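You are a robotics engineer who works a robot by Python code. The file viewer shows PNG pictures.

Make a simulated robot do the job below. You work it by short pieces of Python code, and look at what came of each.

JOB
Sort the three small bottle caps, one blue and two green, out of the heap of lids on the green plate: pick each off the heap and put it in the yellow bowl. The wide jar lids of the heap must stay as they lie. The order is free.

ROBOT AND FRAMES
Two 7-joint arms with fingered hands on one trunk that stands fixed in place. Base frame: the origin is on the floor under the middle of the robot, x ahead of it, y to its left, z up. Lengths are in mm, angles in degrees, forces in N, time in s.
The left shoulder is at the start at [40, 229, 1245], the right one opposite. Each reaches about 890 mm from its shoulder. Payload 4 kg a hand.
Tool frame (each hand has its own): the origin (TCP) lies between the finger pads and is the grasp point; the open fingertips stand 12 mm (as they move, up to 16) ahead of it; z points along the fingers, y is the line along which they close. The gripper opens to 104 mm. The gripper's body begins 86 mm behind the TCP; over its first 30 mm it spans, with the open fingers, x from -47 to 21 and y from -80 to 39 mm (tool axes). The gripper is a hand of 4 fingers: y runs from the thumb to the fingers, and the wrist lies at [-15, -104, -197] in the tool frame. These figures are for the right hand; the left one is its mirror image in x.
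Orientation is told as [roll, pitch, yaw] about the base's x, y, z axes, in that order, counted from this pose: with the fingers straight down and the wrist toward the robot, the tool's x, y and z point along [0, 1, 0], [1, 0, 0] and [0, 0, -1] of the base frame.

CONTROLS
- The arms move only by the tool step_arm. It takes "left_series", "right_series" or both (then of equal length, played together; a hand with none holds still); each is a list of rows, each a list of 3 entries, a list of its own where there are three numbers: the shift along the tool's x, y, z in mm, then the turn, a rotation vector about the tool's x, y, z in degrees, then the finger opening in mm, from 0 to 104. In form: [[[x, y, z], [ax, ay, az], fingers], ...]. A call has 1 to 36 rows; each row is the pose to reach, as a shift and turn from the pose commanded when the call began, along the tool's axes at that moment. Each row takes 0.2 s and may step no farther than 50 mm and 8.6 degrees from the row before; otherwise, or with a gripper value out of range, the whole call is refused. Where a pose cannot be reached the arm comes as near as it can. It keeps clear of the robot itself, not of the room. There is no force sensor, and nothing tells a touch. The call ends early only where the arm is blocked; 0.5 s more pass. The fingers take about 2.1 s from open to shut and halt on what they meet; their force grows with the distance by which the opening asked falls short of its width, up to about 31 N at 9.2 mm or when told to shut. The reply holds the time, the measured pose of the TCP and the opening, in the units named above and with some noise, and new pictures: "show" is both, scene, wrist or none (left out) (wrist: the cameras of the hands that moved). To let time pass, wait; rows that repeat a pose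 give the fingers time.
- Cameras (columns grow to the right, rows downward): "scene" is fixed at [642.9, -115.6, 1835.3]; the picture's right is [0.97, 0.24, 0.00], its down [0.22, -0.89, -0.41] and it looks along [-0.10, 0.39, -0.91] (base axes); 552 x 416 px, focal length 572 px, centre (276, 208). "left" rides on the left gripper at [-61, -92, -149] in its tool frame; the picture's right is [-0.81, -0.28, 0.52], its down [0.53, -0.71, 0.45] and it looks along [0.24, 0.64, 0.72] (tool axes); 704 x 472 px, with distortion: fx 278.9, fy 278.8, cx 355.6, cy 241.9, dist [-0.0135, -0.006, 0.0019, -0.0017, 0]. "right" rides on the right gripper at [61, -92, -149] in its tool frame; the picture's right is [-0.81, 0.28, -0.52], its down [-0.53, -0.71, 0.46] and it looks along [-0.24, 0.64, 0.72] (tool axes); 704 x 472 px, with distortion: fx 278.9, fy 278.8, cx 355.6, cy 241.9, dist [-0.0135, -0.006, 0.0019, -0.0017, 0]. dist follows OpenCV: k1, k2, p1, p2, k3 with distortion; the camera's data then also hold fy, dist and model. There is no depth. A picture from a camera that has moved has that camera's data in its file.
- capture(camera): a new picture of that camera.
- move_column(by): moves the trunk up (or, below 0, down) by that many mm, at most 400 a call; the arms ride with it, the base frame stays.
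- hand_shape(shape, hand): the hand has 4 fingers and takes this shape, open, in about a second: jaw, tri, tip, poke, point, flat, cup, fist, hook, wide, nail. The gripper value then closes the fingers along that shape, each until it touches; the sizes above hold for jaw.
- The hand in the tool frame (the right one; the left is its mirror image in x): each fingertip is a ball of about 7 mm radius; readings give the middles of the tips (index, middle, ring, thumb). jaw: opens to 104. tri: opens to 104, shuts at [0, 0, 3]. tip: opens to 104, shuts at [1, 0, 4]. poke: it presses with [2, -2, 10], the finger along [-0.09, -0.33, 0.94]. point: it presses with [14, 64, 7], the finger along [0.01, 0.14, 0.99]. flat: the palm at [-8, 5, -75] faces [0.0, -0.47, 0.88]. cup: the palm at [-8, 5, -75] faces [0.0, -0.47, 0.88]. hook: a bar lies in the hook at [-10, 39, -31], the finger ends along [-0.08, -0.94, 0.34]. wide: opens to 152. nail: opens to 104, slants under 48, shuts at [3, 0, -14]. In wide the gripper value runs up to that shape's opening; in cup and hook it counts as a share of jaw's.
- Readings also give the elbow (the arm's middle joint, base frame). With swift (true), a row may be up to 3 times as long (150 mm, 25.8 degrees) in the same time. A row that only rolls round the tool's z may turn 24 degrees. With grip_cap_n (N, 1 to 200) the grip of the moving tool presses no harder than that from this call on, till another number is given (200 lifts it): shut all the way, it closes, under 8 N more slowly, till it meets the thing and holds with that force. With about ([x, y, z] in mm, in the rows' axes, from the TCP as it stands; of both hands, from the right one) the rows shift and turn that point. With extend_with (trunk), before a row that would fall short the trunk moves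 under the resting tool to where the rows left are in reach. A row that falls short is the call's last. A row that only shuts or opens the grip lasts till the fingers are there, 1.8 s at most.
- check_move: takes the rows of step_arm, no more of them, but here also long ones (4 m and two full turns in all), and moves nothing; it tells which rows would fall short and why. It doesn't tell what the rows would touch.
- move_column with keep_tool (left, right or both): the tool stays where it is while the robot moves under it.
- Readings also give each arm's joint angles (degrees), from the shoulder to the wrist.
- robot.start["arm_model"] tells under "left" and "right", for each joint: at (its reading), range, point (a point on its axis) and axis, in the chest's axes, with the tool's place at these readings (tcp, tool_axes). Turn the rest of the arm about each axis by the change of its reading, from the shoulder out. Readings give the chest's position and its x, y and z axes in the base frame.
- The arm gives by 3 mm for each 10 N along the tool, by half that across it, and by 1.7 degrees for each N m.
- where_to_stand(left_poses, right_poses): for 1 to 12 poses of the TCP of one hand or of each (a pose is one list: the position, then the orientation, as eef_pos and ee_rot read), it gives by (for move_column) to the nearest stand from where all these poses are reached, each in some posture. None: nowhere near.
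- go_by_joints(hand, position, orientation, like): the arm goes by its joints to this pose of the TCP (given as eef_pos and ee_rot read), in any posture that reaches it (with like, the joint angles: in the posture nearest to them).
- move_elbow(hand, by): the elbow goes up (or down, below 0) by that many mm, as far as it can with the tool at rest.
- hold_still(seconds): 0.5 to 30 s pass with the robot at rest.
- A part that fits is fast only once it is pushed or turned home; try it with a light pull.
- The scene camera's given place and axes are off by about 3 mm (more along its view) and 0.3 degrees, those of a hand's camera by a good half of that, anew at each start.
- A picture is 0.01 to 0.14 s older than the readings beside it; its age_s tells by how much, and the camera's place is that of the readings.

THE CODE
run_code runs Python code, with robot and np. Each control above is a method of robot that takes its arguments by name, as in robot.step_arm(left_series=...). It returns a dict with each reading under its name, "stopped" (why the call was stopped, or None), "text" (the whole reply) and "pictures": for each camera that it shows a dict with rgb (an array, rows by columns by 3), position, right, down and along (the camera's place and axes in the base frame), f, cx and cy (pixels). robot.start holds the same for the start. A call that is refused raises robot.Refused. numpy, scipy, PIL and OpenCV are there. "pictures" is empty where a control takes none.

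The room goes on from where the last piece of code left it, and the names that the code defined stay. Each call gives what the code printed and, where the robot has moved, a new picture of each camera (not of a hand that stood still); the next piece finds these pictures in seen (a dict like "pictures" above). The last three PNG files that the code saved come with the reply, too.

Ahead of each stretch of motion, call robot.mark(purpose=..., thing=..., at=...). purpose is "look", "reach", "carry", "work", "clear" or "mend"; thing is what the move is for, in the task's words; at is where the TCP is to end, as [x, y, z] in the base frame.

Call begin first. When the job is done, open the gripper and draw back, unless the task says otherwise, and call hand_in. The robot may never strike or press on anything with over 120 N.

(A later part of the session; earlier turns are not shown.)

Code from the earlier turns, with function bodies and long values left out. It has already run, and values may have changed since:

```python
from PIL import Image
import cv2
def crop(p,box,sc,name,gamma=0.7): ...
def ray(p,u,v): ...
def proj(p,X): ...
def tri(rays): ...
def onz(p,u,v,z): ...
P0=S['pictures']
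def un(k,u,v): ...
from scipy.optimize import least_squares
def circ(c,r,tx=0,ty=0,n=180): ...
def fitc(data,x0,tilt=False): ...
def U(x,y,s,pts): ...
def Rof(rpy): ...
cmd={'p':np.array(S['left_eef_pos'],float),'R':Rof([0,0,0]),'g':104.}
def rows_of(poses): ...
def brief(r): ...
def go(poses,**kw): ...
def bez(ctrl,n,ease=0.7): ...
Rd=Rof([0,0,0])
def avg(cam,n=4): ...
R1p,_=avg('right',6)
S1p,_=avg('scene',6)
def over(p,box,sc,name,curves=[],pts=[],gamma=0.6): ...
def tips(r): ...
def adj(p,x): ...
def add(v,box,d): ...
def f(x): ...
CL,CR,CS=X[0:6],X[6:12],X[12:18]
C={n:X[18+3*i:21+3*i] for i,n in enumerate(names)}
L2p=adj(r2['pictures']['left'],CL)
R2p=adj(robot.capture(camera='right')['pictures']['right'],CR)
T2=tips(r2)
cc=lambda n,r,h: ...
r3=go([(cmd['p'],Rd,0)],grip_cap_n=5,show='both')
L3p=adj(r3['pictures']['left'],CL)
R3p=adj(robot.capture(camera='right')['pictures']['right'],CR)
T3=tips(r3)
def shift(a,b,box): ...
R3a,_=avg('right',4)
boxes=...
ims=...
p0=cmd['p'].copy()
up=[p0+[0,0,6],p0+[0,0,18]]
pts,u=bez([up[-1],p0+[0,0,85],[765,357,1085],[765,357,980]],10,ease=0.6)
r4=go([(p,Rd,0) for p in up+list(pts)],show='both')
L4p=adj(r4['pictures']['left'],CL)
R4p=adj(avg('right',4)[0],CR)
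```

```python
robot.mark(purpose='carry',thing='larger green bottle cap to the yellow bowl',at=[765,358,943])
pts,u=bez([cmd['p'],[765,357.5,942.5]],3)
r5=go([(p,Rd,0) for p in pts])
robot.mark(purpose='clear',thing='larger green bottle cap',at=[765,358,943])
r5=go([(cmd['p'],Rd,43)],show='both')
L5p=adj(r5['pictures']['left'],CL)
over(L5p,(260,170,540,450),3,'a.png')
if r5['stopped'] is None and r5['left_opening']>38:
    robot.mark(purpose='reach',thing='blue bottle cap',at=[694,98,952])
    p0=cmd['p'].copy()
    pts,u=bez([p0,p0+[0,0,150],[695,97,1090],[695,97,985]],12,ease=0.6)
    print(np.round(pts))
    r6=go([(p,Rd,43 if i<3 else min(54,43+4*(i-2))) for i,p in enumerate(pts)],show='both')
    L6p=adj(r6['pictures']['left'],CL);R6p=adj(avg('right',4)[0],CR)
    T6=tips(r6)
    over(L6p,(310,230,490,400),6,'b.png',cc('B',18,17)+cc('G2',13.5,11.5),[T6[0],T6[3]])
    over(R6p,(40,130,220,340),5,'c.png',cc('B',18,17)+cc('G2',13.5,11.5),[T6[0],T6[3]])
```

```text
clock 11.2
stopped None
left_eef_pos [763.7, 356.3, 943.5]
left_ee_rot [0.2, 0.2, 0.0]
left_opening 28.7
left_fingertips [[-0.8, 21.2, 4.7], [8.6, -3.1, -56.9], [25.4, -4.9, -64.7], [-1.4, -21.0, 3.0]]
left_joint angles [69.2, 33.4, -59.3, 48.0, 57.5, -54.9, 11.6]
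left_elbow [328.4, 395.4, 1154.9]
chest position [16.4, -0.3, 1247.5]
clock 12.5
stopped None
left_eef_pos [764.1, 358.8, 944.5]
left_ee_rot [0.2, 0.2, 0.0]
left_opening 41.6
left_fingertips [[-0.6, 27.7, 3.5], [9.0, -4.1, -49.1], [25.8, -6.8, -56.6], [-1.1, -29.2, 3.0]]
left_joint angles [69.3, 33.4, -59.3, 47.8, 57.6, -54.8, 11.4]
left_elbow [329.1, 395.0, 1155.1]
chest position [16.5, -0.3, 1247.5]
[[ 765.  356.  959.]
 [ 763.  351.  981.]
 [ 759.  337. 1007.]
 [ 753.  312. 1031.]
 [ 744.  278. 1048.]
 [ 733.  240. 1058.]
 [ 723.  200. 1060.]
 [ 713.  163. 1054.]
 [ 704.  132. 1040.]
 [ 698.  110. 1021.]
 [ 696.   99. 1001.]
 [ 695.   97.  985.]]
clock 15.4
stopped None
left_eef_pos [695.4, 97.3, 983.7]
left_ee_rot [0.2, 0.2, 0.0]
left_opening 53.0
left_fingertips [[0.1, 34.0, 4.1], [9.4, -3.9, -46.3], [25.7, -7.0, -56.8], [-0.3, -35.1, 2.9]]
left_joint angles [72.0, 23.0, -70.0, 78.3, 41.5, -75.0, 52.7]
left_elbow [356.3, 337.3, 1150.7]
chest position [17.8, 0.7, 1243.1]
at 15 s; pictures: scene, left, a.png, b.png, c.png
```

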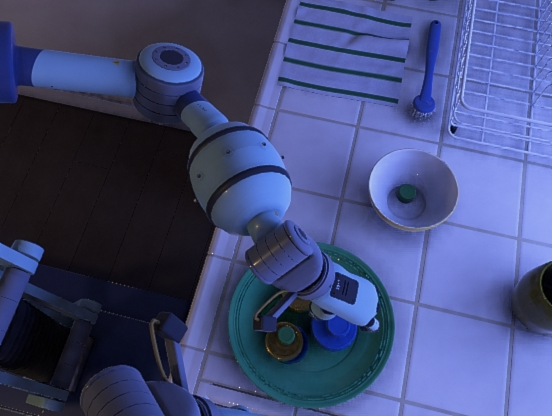

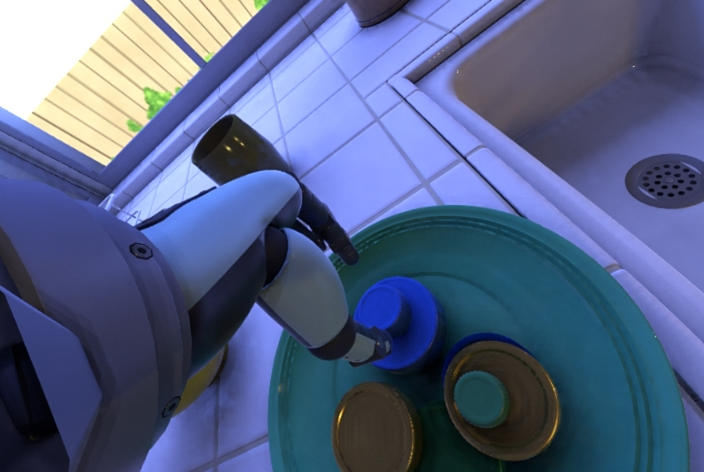

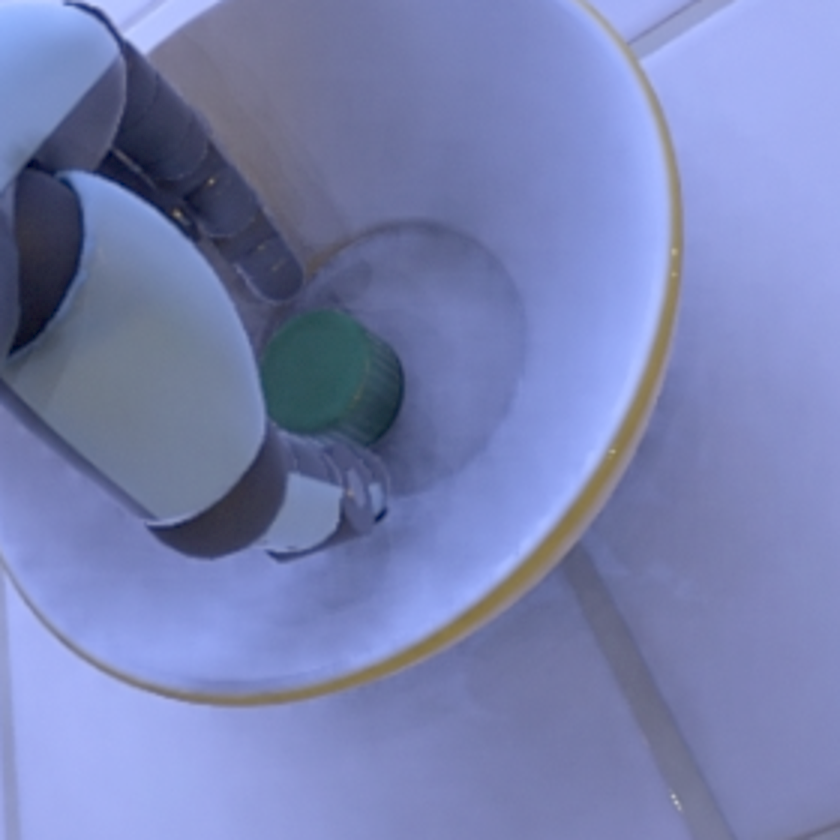

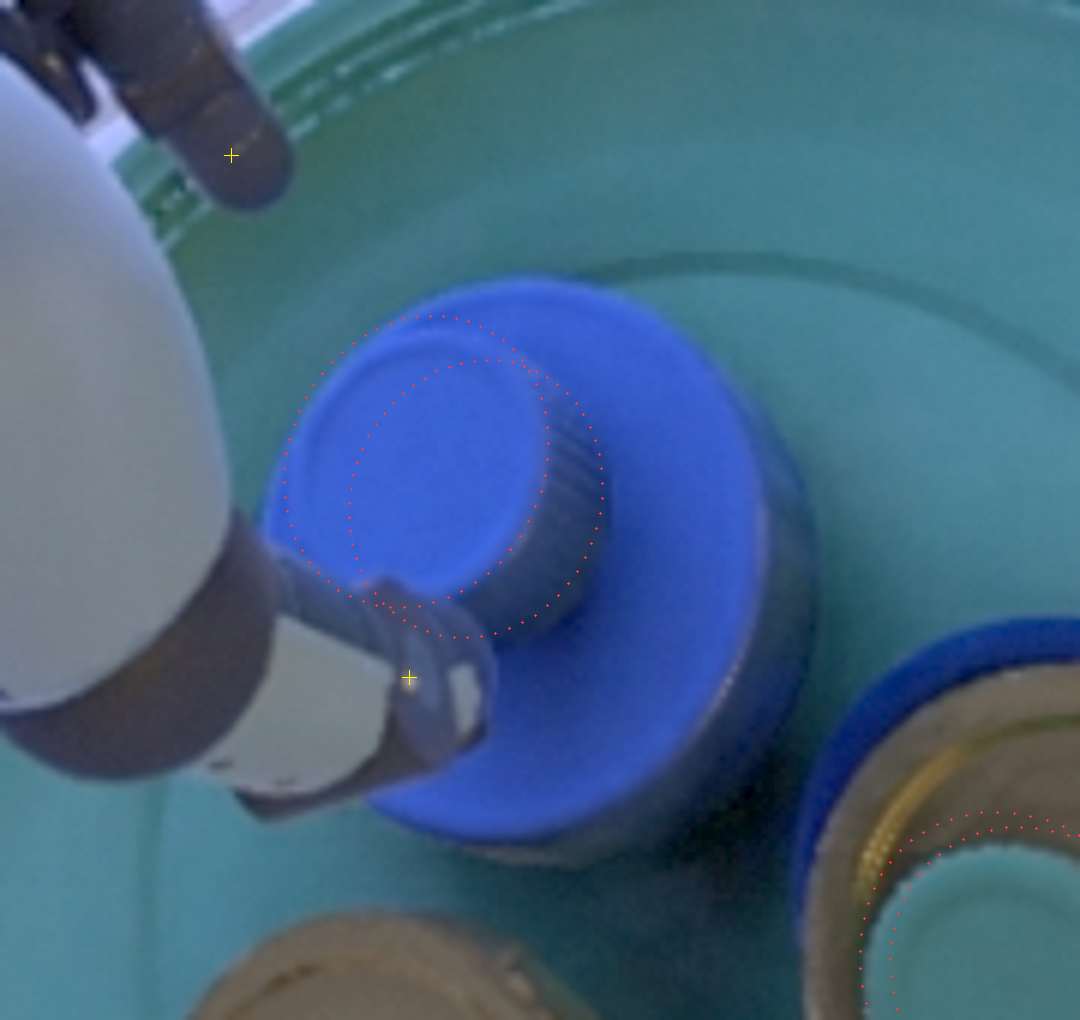

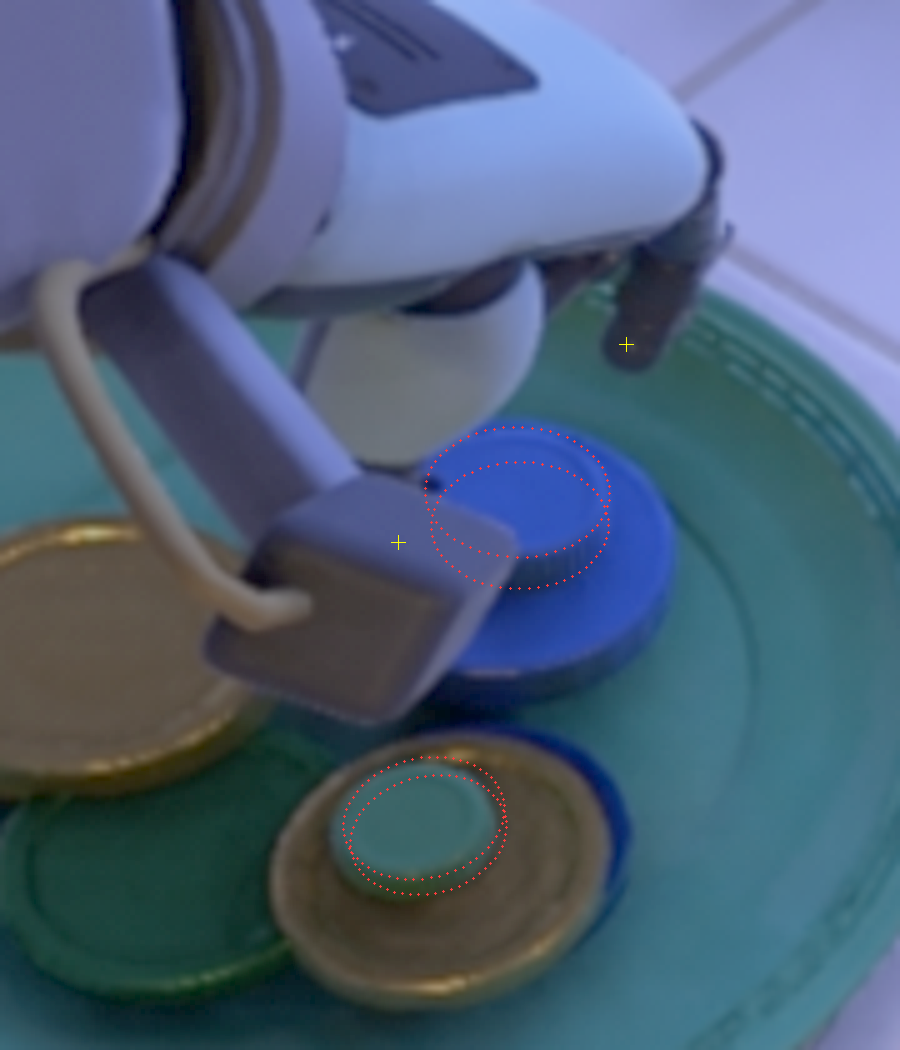

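```python
S6p=avg('scene',4)[0]
print('bowl shift px',shift(S1p,S6p,(362,142,465,180)),shift(S1p,S6p,(362,212,465,240)))
robot.mark(purpose='reach',thing='blue bottle cap',at=[694,98,953])
pts,u=bez([cmd['p'],[694.2,97.3,975],[694.2,97.3,952.8]],3)
r7=go([(p,Rd,54) for p in pts],show='both')
L7p=adj(r7['pictures']['left'],CL);T7=tips(r7);print(T7)
over(L7p,(300,220,460,380),5,'a.png',cc('B',18,17),[T7[0],T7[3]])
e=np.array(r7['left_eef_pos'])-[694.2,97.6,952.5]
if r7['stopped'] is None and np.abs(e).max()<2.5:
    r8=go([(cmd['p'],Rd,0)],grip_cap_n=4,show='both')
    L8p=adj(r8['pictures']['left'],CL);T8=tips(r8);print(T8)
    over(L8p,(300,220,460,380),5,'b.png',cc('B',18,17),[T8[0],T8[3]])
```

```text
bowl shift px [-0.1  -0.22] [-0.1   0.03]
clock 16.5
stopped None
left_eef_pos [693.2, 98.5, 952.7]
left_ee_rot [0.2, 0.2, 0.0]
left_opening 52.9
left_fingertips [[0.1, 34.0, 4.1], [9.4, -3.9, -46.3], [25.7, -7.0, -56.8], [-0.3, -35.1, 2.9]]
left_joint angles [69.7, 23.1, -71.8, 77.6, 39.7, -71.8, 54.1]
left_elbow [350.2, 339.8, 1139.5]
chest position [18.0, 0.3, 1245.3]
[[ 727.19   98.61  948.48]
 [ 689.46  107.74  999.05]
 [ 686.4   124.   1009.61]
 [ 658.09   98.21  949.92]]
clock 18.2
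stopped None
left_eef_pos [693.3, 98.8, 952.7]
left_ee_rot [0.2, 0.2, 0.0]
left_opening 30.3
left_fingertips [[-0.6, 21.8, 3.9], [8.1, -3.8, -51.9], [25.3, -6.3, -60.7], [-0.5, -25.9, 2.9]]
left_joint angles [69.7, 23.1, -71.8, 77.6, 39.7, -71.8, 54.0]
left_elbow [353.0, 339.3, 1140.8]
chest position [17.9, 0.3, 1245.3]
[[ 715.09   98.21  948.72]
 [ 689.68  106.72 1004.64]
 [ 687.21  123.89 1013.51]
 [ 667.39   98.31  949.89]]
at 18 s; pictures: scene, left, a.png, b.png
```

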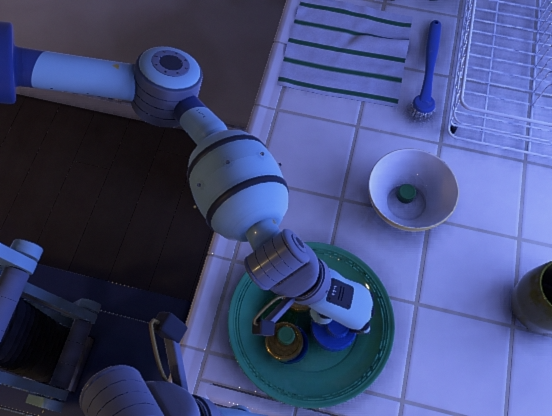

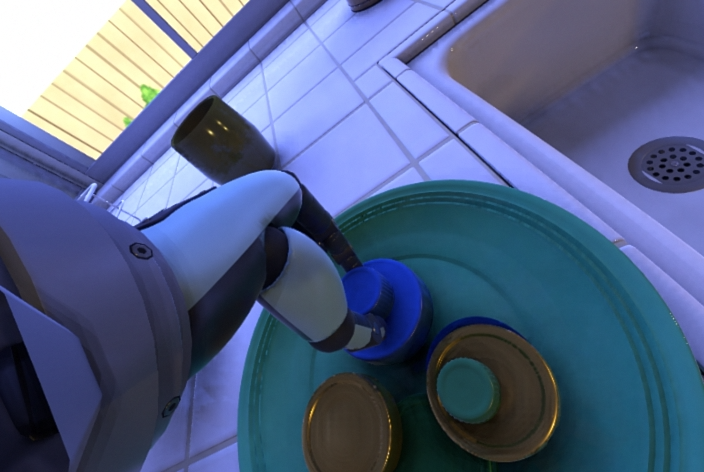

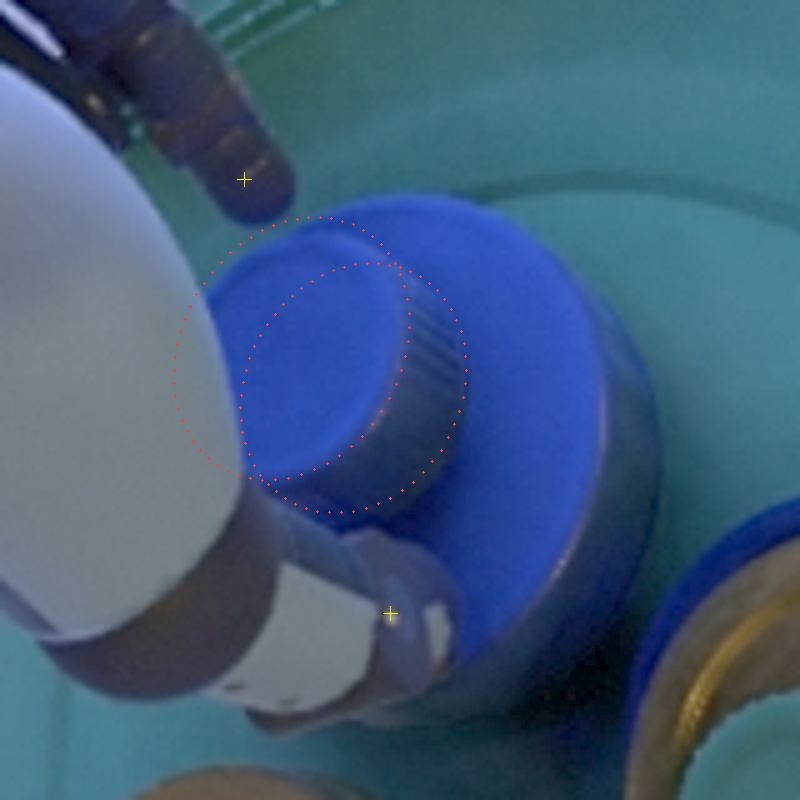

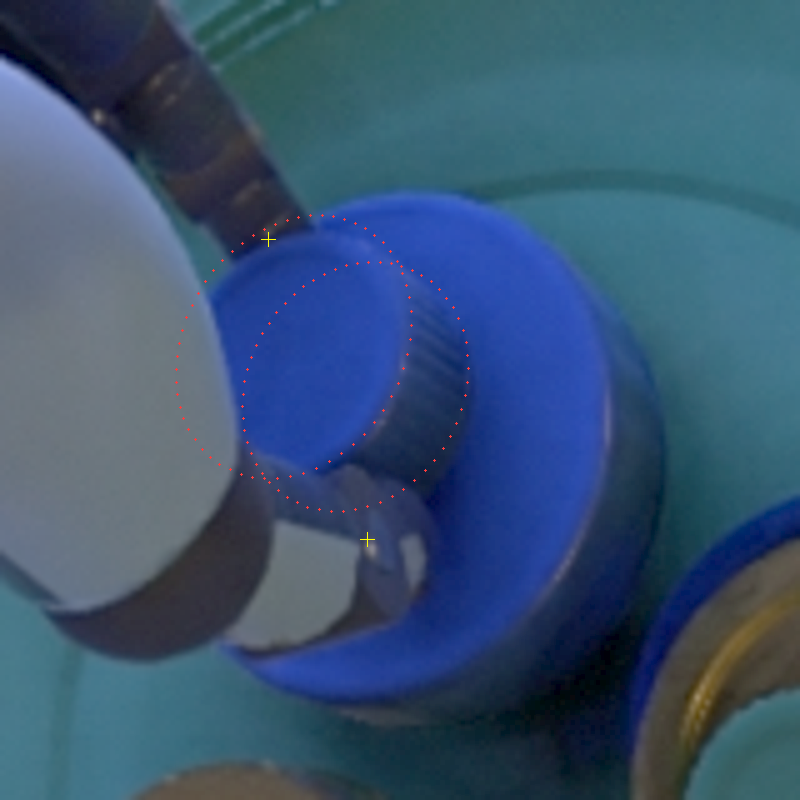

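```python
S6a=adj(S6p,CS)
print('G1 in bowl',onz(S6a,406.8,192,941))
robot.mark(purpose='carry',thing='blue bottle cap to the yellow bowl',at=[766,323,944])
p0=cmd['p'].copy()
up=[p0+[0,0,6],p0+[0,0,18]]
pts,u=bez([up[-1],p0+[0,0,100],[767,323,1115],[767,323,944.5]],12,ease=0.6)
print(np.round(pts))
r9=go([(p,Rd,0) for p in up+list(pts)],show='both')
L9p=adj(r9['pictures']['left'],CL)
over(L9p,(260,170,540,450),3,'a.png')
if r9['stopped'] is None and r9['left_opening']>24:
    robot.mark(purpose='clear',thing='blue bottle cap',at=[766,323,944])
    r10=go([(cmd['p'],Rd,46)],show='both')
    over(adj(r10['pictures']['left'],CL),(260,170,540,450),3,'b.png')
R10p=adj(avg('right',4)[0],CR)
print({k:shift(R1p,R10p,v) for k,v in boxes.items()})
over(L7p,(415,305,570,470),7,'c.png')
```

```text
G1 in bowl [766.08 354.77 941.  ]
[[ 695.  100.  985.]
 [ 698.  110. 1004.]
 [ 704.  129. 1023.]
 [ 713.  156. 1038.]
 [ 724.  188. 1049.]
 [ 735.  224. 1053.]
 [ 746.  259. 1047.]
 [ 756.  290. 1031.]
 [ 763.  309. 1006.]
 [ 766.  319.  980.]
 [ 767.  322.  959.]
 [ 767.  323.  944.]]
clock 21.5
stopped None
left_eef_pos [766.5, 324.5, 944.7]
left_ee_rot [0.2, 0.3, 0.0]
left_opening 30.4
left_fingertips [[-0.6, 21.8, 3.9], [8.1, -2.4, -53.6], [25.4, -6.1, -63.4], [-0.5, -25.9, 2.9]]
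left_joint angles [69.6, 31.3, -60.9, 49.6, 55.2, -55.6, 16.3]
left_elbow [330.4, 383.2, 1153.0]
chest position [17.4, 1.0, 1247.1]
clock 22.9
stopped None
left_eef_pos [766.5, 324.4, 944.5]
left_ee_rot [0.2, 0.2, 0.0]
left_opening 45.0
left_fingertips [[0.1, 29.7, 4.2], [8.5, -4.3, -48.9], [25.4, -6.9, -56.1], [0.5, -30.5, 2.8]]
left_joint angles [69.6, 31.3, -60.9, 49.6, 55.1, -55.6, 16.3]
left_elbow [330.4, 383.2, 1153.0]
chest position [17.4, 0.9, 1247.1]
{'G2': array([-1.52,  0.13]), 'L2': array([-1.19,  0.28]), 'LG': array([-1.54,  0.2 ]), 'B': array([-0.27,  0.42]), 'plate': array([0.01, 0.08])}
at 23 s; pictures: scene, left, a.png, b.png, c.png
```

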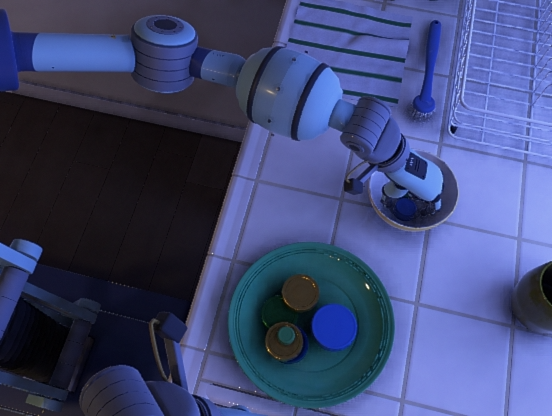

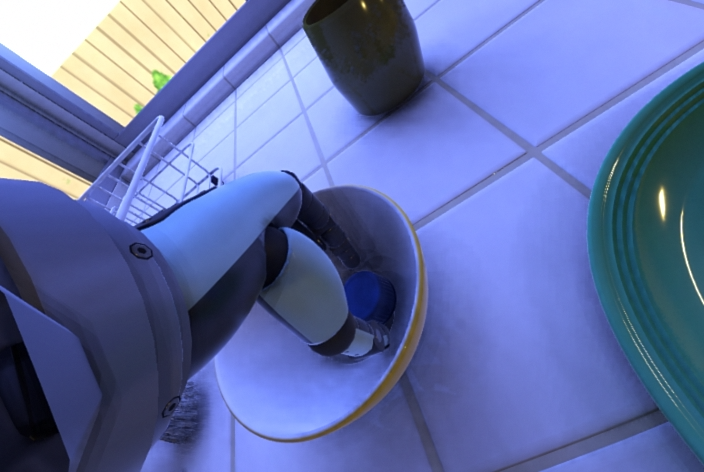

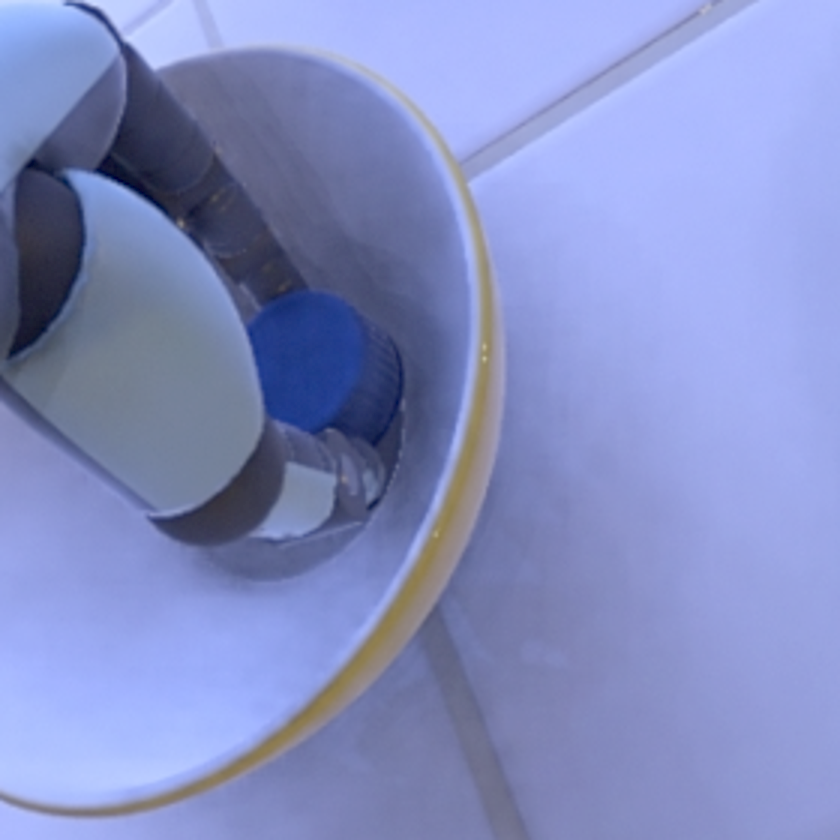

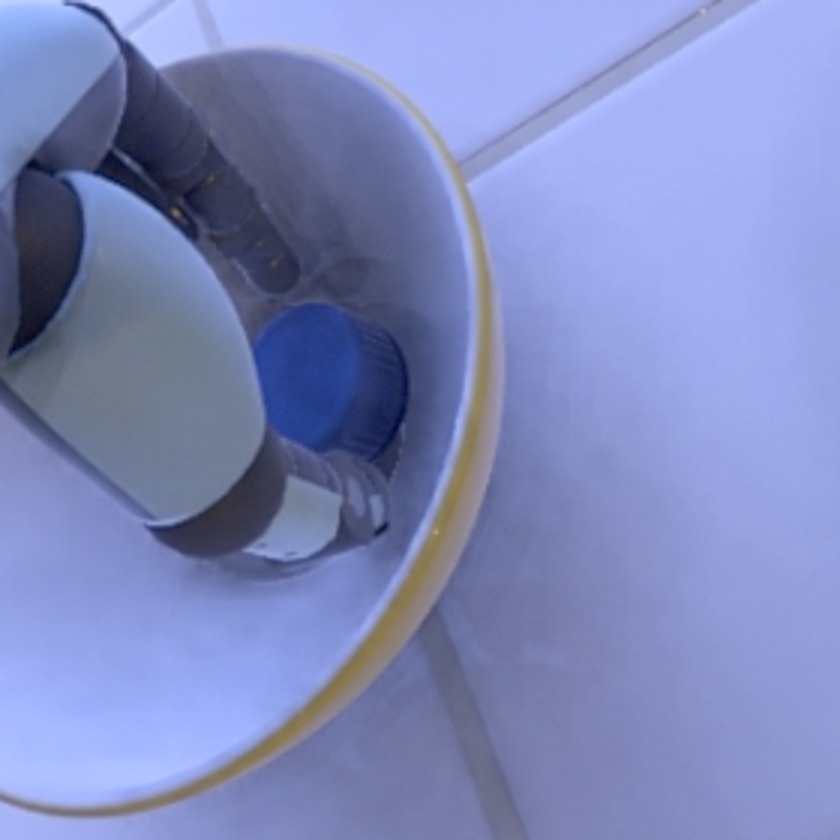

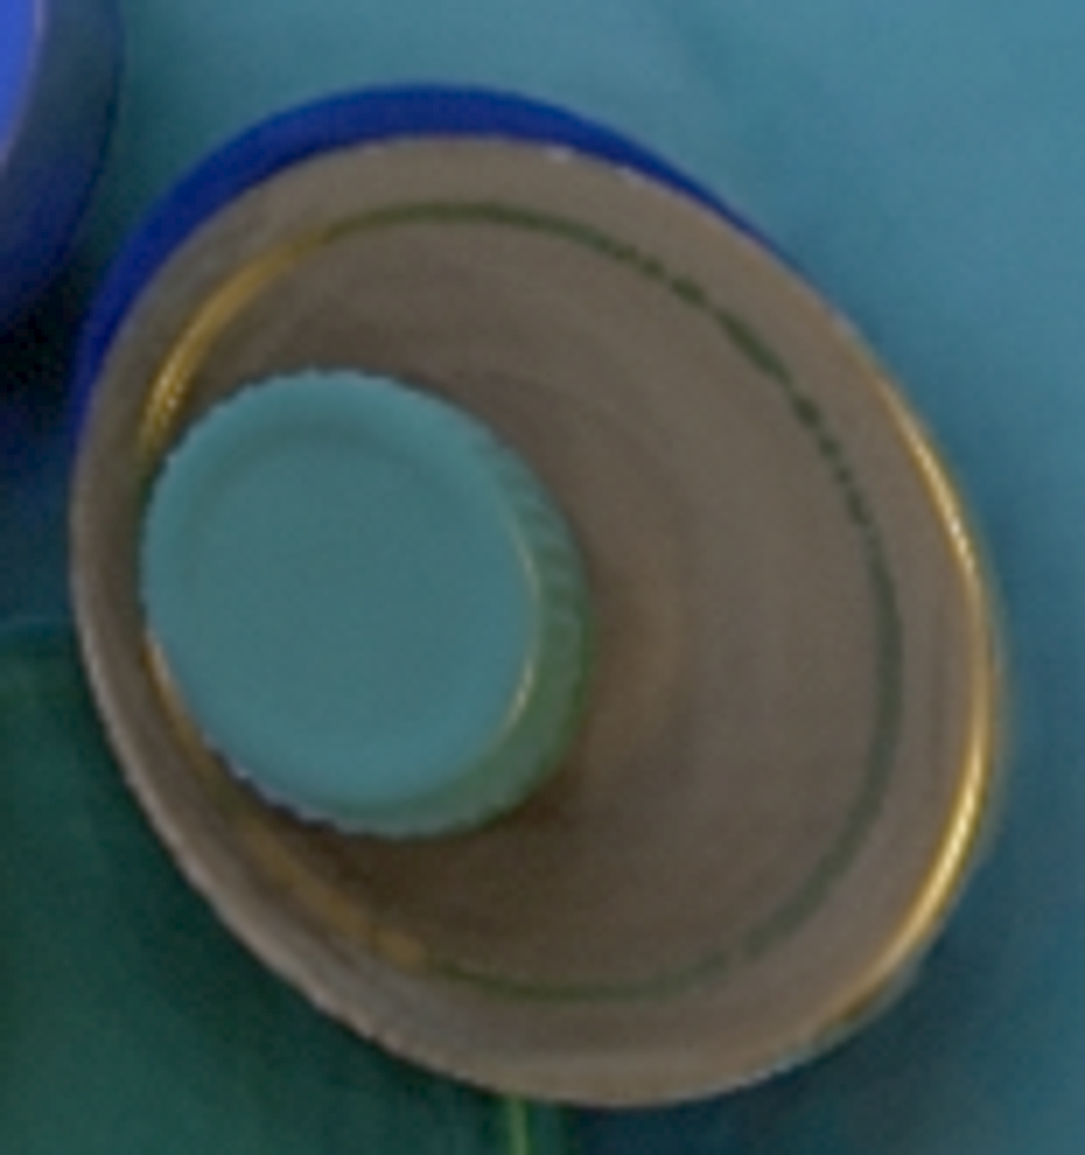

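```python
over(L3p,(425,195,540,300),9,'a.png')
over(L6p,(435,325,570,470),7,'b.png')
over(R10p,(85,268,175,340),12,'c.png')
```

```text
at 23 s; pictures: a.png, b.png, c.png
```

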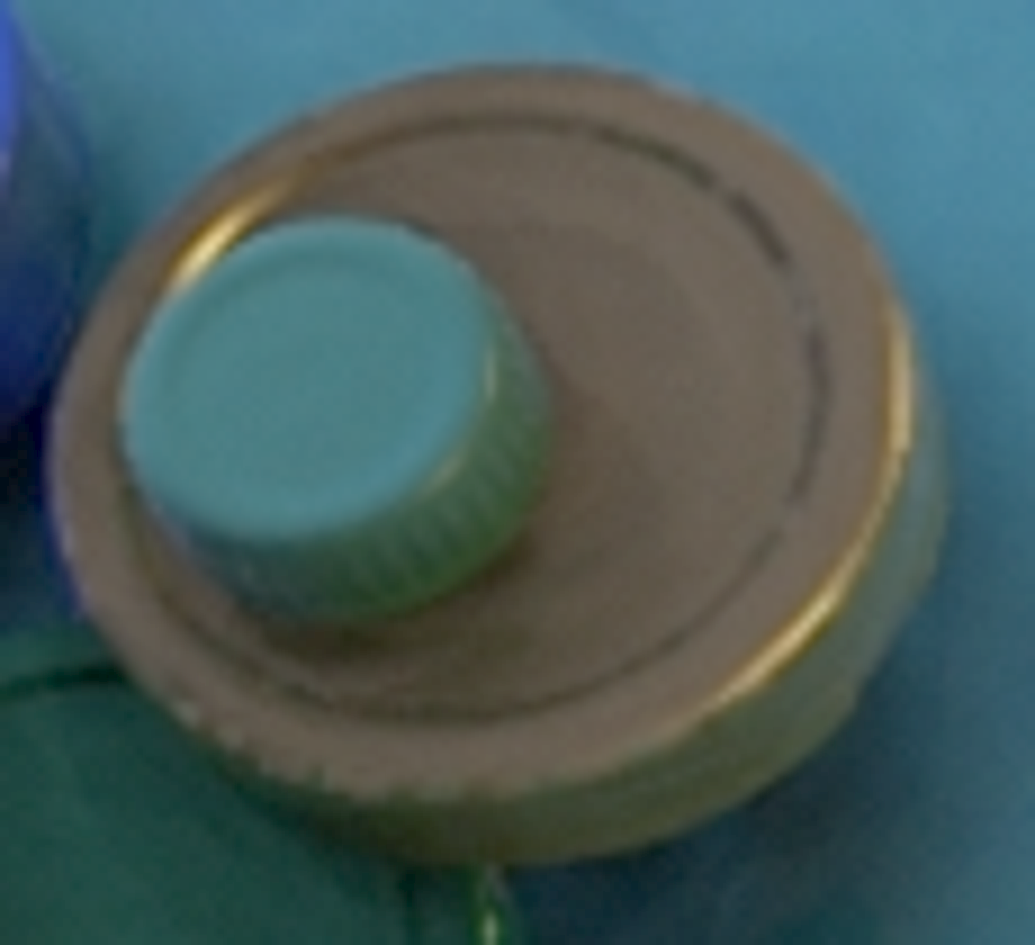

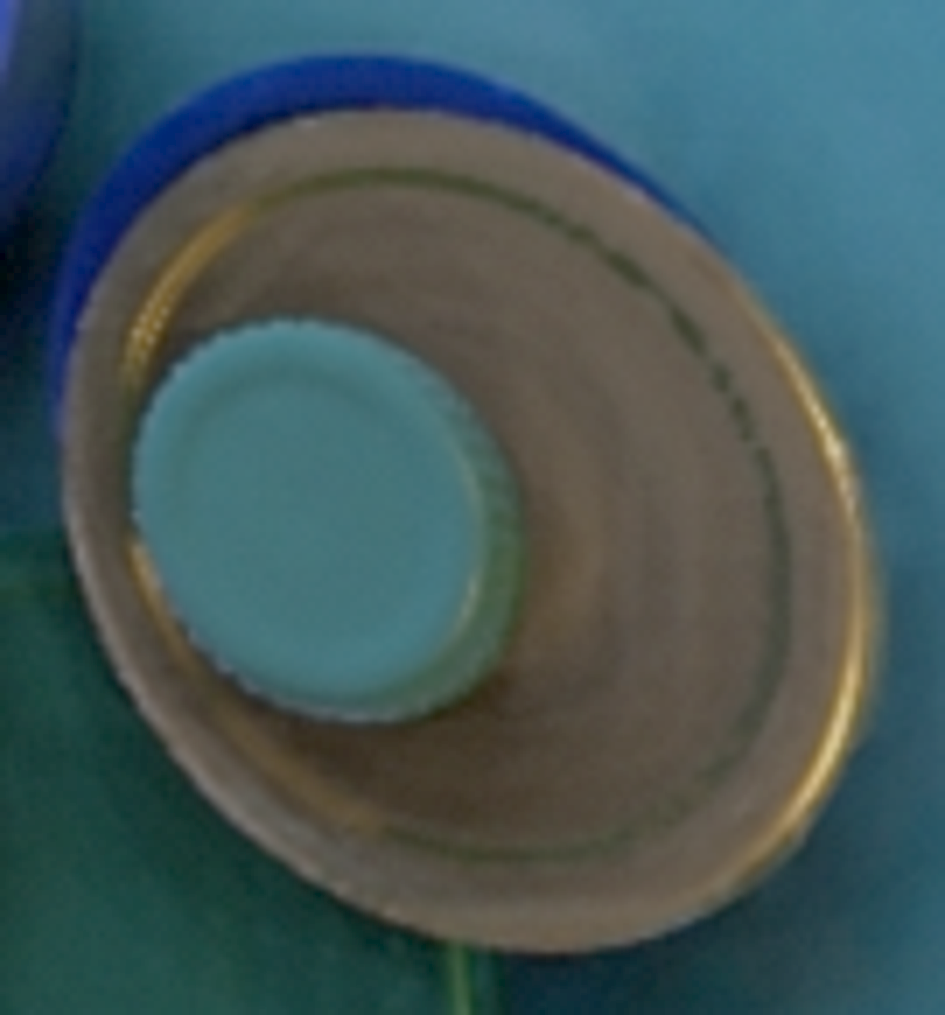

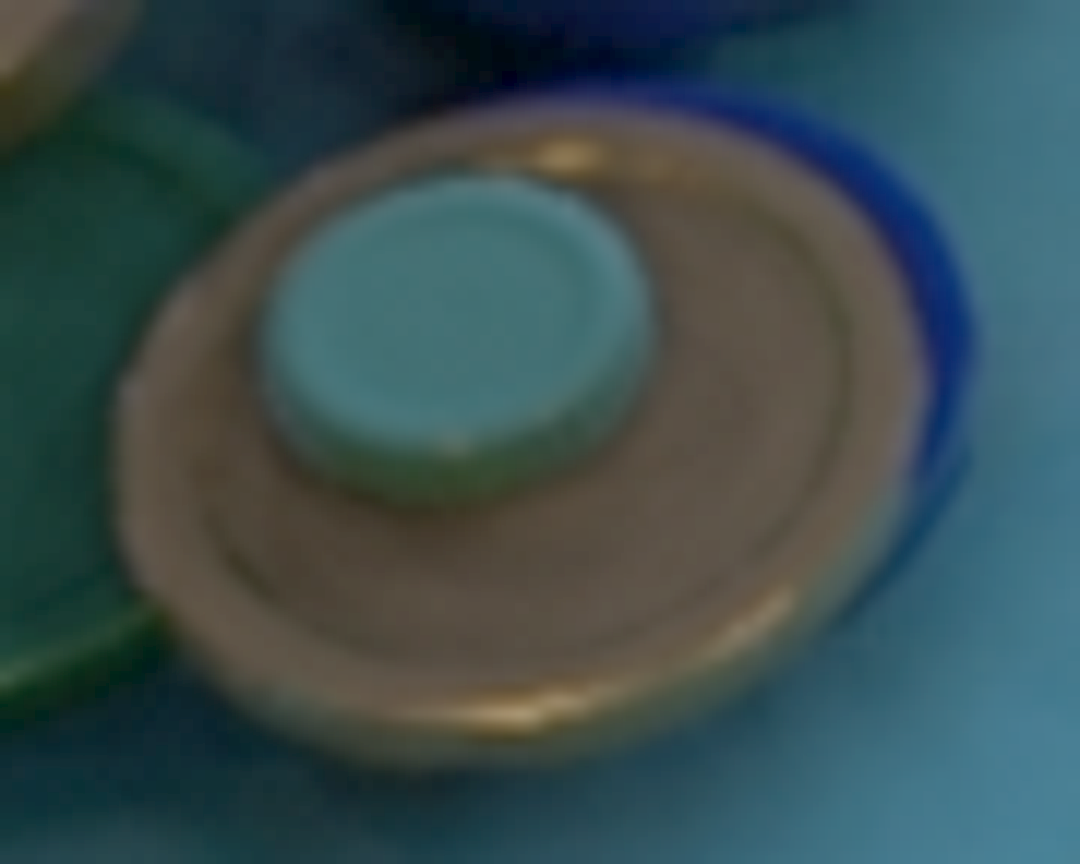

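```python
top=[(L3p,U(425,195,9,[(120,420),(190,285),(340,215),(450,255),(495,370),(430,480),(280,540),(165,510)])),
(L6p,U(435,325,7,[(133,480),(180,365),(300,320),(420,380),(485,540),(445,655),(340,705),(200,640)])),
(L7p,U(415,305,7,[(142,570),(195,420),(325,372),(470,425),(540,600),(500,740),(380,808),(215,745)])),
(R10p,U(85,268,12,[(258,345),(330,230),(490,172),(600,215),(650,310),(580,405),(440,455),(310,425)]))]
groove=[(L3p,U(425,195,9,[(215,245),(500,120),(750,215),(820,390),(700,630),(440,720),(200,630)])),
(L6p,U(435,325,7,[(150,330),(390,176),(630,270),(780,560),(730,770),(520,856),(280,770)])),
(L7p,U(415,305,7,[(175,385),(450,210),(735,330),(890,650),(800,915),(580,993),(310,890)])),
(R10p,U(85,268,12,[(570,155),(770,215),(848,350),(740,560),(470,665),(235,560)]))]
for sel in ([0,1,2,3],[0,1,2],[1,2,3]):
    print(sel,'top',fitc([top[i] for i in sel],[618,62,957,13],True),'groove',fitc([groove[i] for i in sel],[617,54,946,25],True))
# the same method on where the gripped caps proved to be
print('finger ball as seen by left cam vs reading')
for p,T_,uv in [(L6p,T6[0],(310+238/6,230+163/6)),(L7p,T7[0],(300+250/5,220+183/5)),(L2p,T2[0],(300+305/6,220+230/6))]:
    print(onz(p,*uv,T_[2])-T_)
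```

```text
[0, 1, 2, 3] top (array([619.24,  63.19, 956.92,  12.94,  -0.02,   0.1 ]), np.float64(0.64)) groove (array([617.45,  55.84, 946.59,  23.41,  -0.02,  -0.01]), np.float64(0.4))
[0, 1, 2] top (array([619.11,  63.48, 957.85,  12.81,  -0.07,   0.12]), np.float64(0.39)) groove (array([617.24,  56.01, 947.28,  23.26,  -0.06,  -0.01]), np.float64(0.32))
[1, 2, 3] top (array([619.98,  64.17, 950.9 ,  13.37,  -0.04,   0.11]), np.float64(0.45)) groove (array([617.57,  55.9 , 945.07,  23.6 ,  -0.02,   0.  ]), np.float64(0.35))
finger ball as seen by left cam vs reading
[-1.49 -0.47  0.  ]
[-1.12 -0.76  0.  ]
[-0.56  0.35  0.  ]
at 23 s; pictures: none, as the robot has not moved
```

```python
C['G2']=np.array([619.2,63.2,957.0])
Rg=Rof([0,-1.5,0])
robot.mark(purpose='reach',thing='smaller green bottle cap',at=[619,63,960])
p0=cmd['p'].copy()
pts,u=bez([p0,p0+[0,0,150],[619.3,62.5,1095],[619.3,62.5,975]],13,ease=0.55)
pts=list(pts)+[np.array([619.3,62.5,966.5]),np.array([619.3,62.5,963.0])];u=list(u)+[1,1]
print(np.round(pts))
r11=go([(p,Rof([0,-1.5*w,0]),46 if i<4 else 41) for i,(p,w) in enumerate(zip(pts,u))],show='both')
L11=adj(avg('left',3)[0],CL);R11=adj(avg('right',4)[0],CR);T11=tips(r11);print(T11)
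over(L11,(310,230,450,370),7,'a.png',cc('G2',13.5,11),[T11[0],T11[3]])
over(R11,(60,230,190,350),8,'b.png',cc('G2',13.5,11),[T11[0],T11[3]])
```

```text
[[ 766.  322.  962.]
 [ 763.  316.  984.]
 [ 756.  303. 1008.]
 [ 743.  281. 1031.]
 [ 726.  252. 1048.]
 [ 708.  218. 1058.]
 [ 688.  183. 1061.]
 [ 668.  148. 1058.]
 [ 650.  117. 1049.]
 [ 635.   91. 1033.]
 [ 625.   73. 1013.]
 [ 620.   64.  992.]
 [ 619.   62.  975.]
 [ 619.   62.  966.]
 [ 619.   62.  963.]]
clock 26.1
stopped None
left_eef_pos [618.7, 63.9, 963.2]
left_ee_rot [0.2, -1.5, 0.3]
left_opening 40.6
left_fingertips [[-0.1, 26.5, 4.1], [8.9, -3.9, -47.0], [25.2, -6.9, -54.6], [0.0, -27.0, 3.2]]
left_joint angles [67.5, 25.8, -73.4, 96.6, 34.5, -82.2, 66.3]
left_elbow [341.8, 353.9, 1131.8]
chest position [17.0, 0.0, 1246.1]
[[ 645.3    63.95  959.79]
 [ 613.52   72.61 1010.11]
 [ 610.24   88.87 1017.69]
 [ 591.79   63.77  959.29]]
at 26 s; pictures: scene, left, a.png, b.png
```

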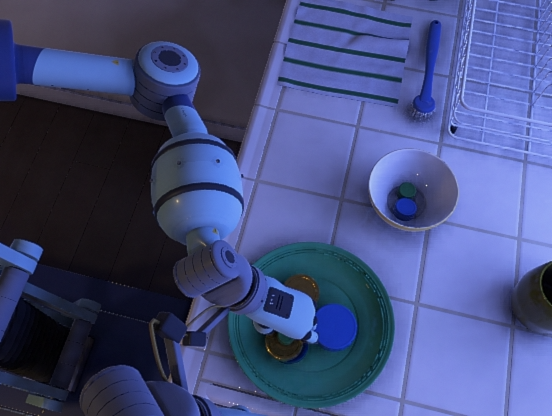

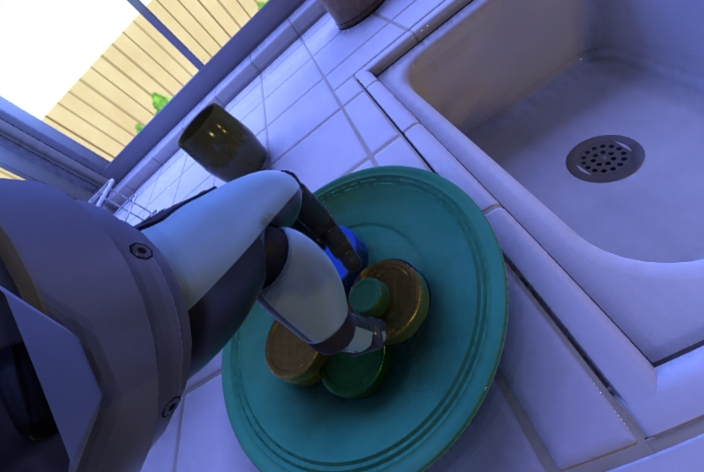

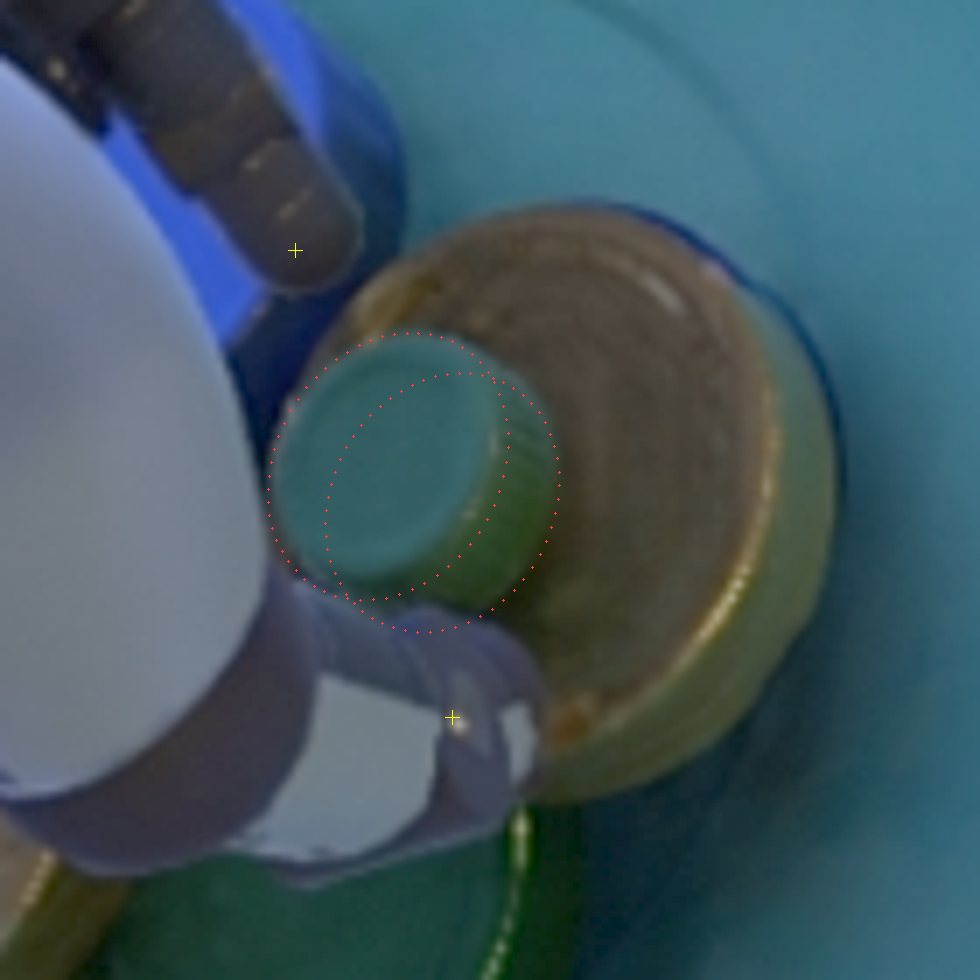

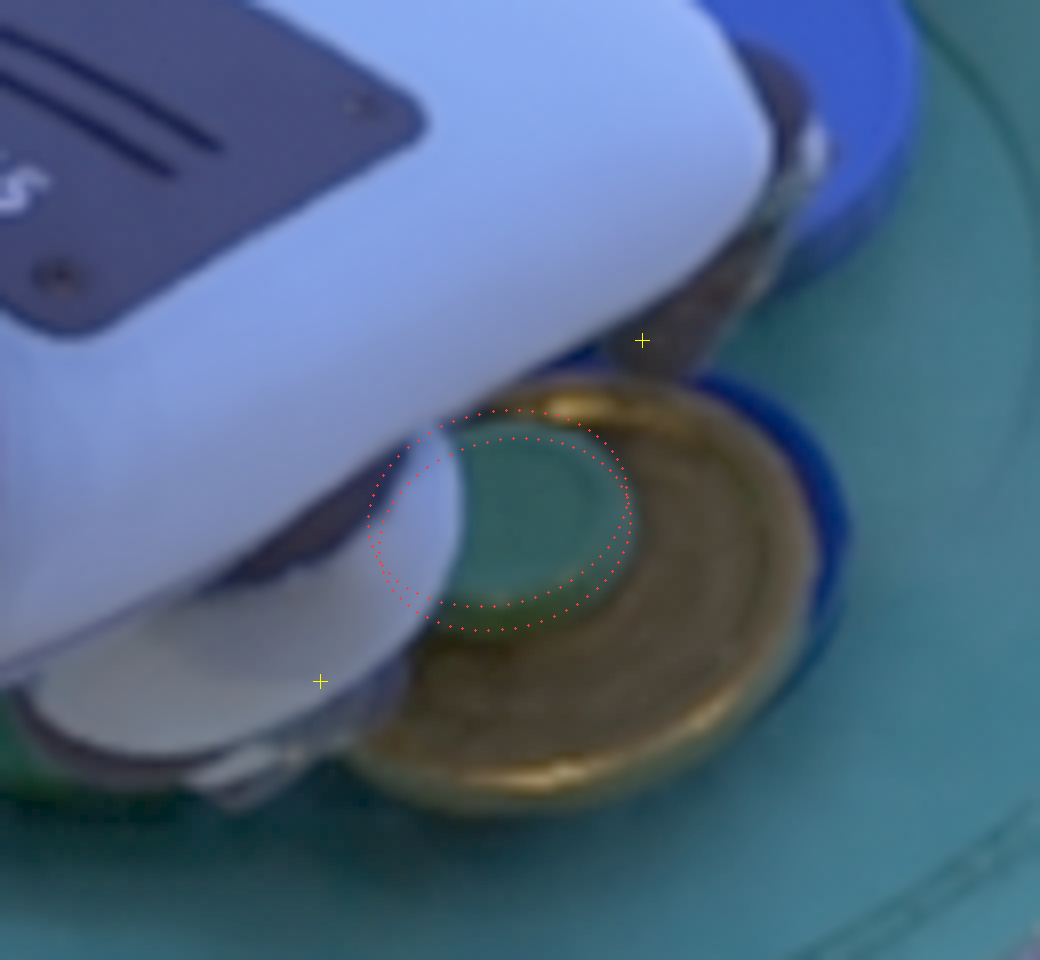

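```python
robot.mark(purpose='reach',thing='smaller green bottle cap',at=[619,63,959])
p1=cmd['p']+[0,-0.5,-3.9]
r12=go([(p1,Rg,37),(p1,Rg,0)],grip_cap_n=3,show='both')
L12=adj(avg('left',3)[0],CL);R12=adj(avg('right',4)[0],CR);T12=tips(r12);print(T12)
over(L12,(310,230,450,370),7,'a.png',cc('G2',13.5,11),[T12[0],T12[3]])
over(R12,(60,230,190,350),8,'b.png',cc('G2',13.5,11),[T12[0],T12[3]])
print(shift(R11,R12,(135,300,170,335)))
```

```text
clock 27.0
stopped None
left_eef_pos [617.8, 62.0, 960.7]
left_ee_rot [0.3, -1.4, 0.2]
left_opening 32.9
left_fingertips [[-0.7, 23.7, 3.9], [8.9, -3.9, -47.0], [25.2, -6.9, -54.6], [-0.1, -24.1, 2.7]]
left_joint angles [67.2, 25.7, -73.5, 96.3, 34.3, -82.0, 66.3]
left_elbow [339.4, 353.1, 1130.8]
chest position [16.5, 0.0, 1246.1]
[[ 641.59   61.4   957.38]
 [ 612.72   70.64 1007.64]
 [ 609.48   86.88 1015.25]
 [ 593.77   61.83  957.41]]
[1.15 0.5 ]
at 27 s; pictures: scene, left, a.png, b.png
```

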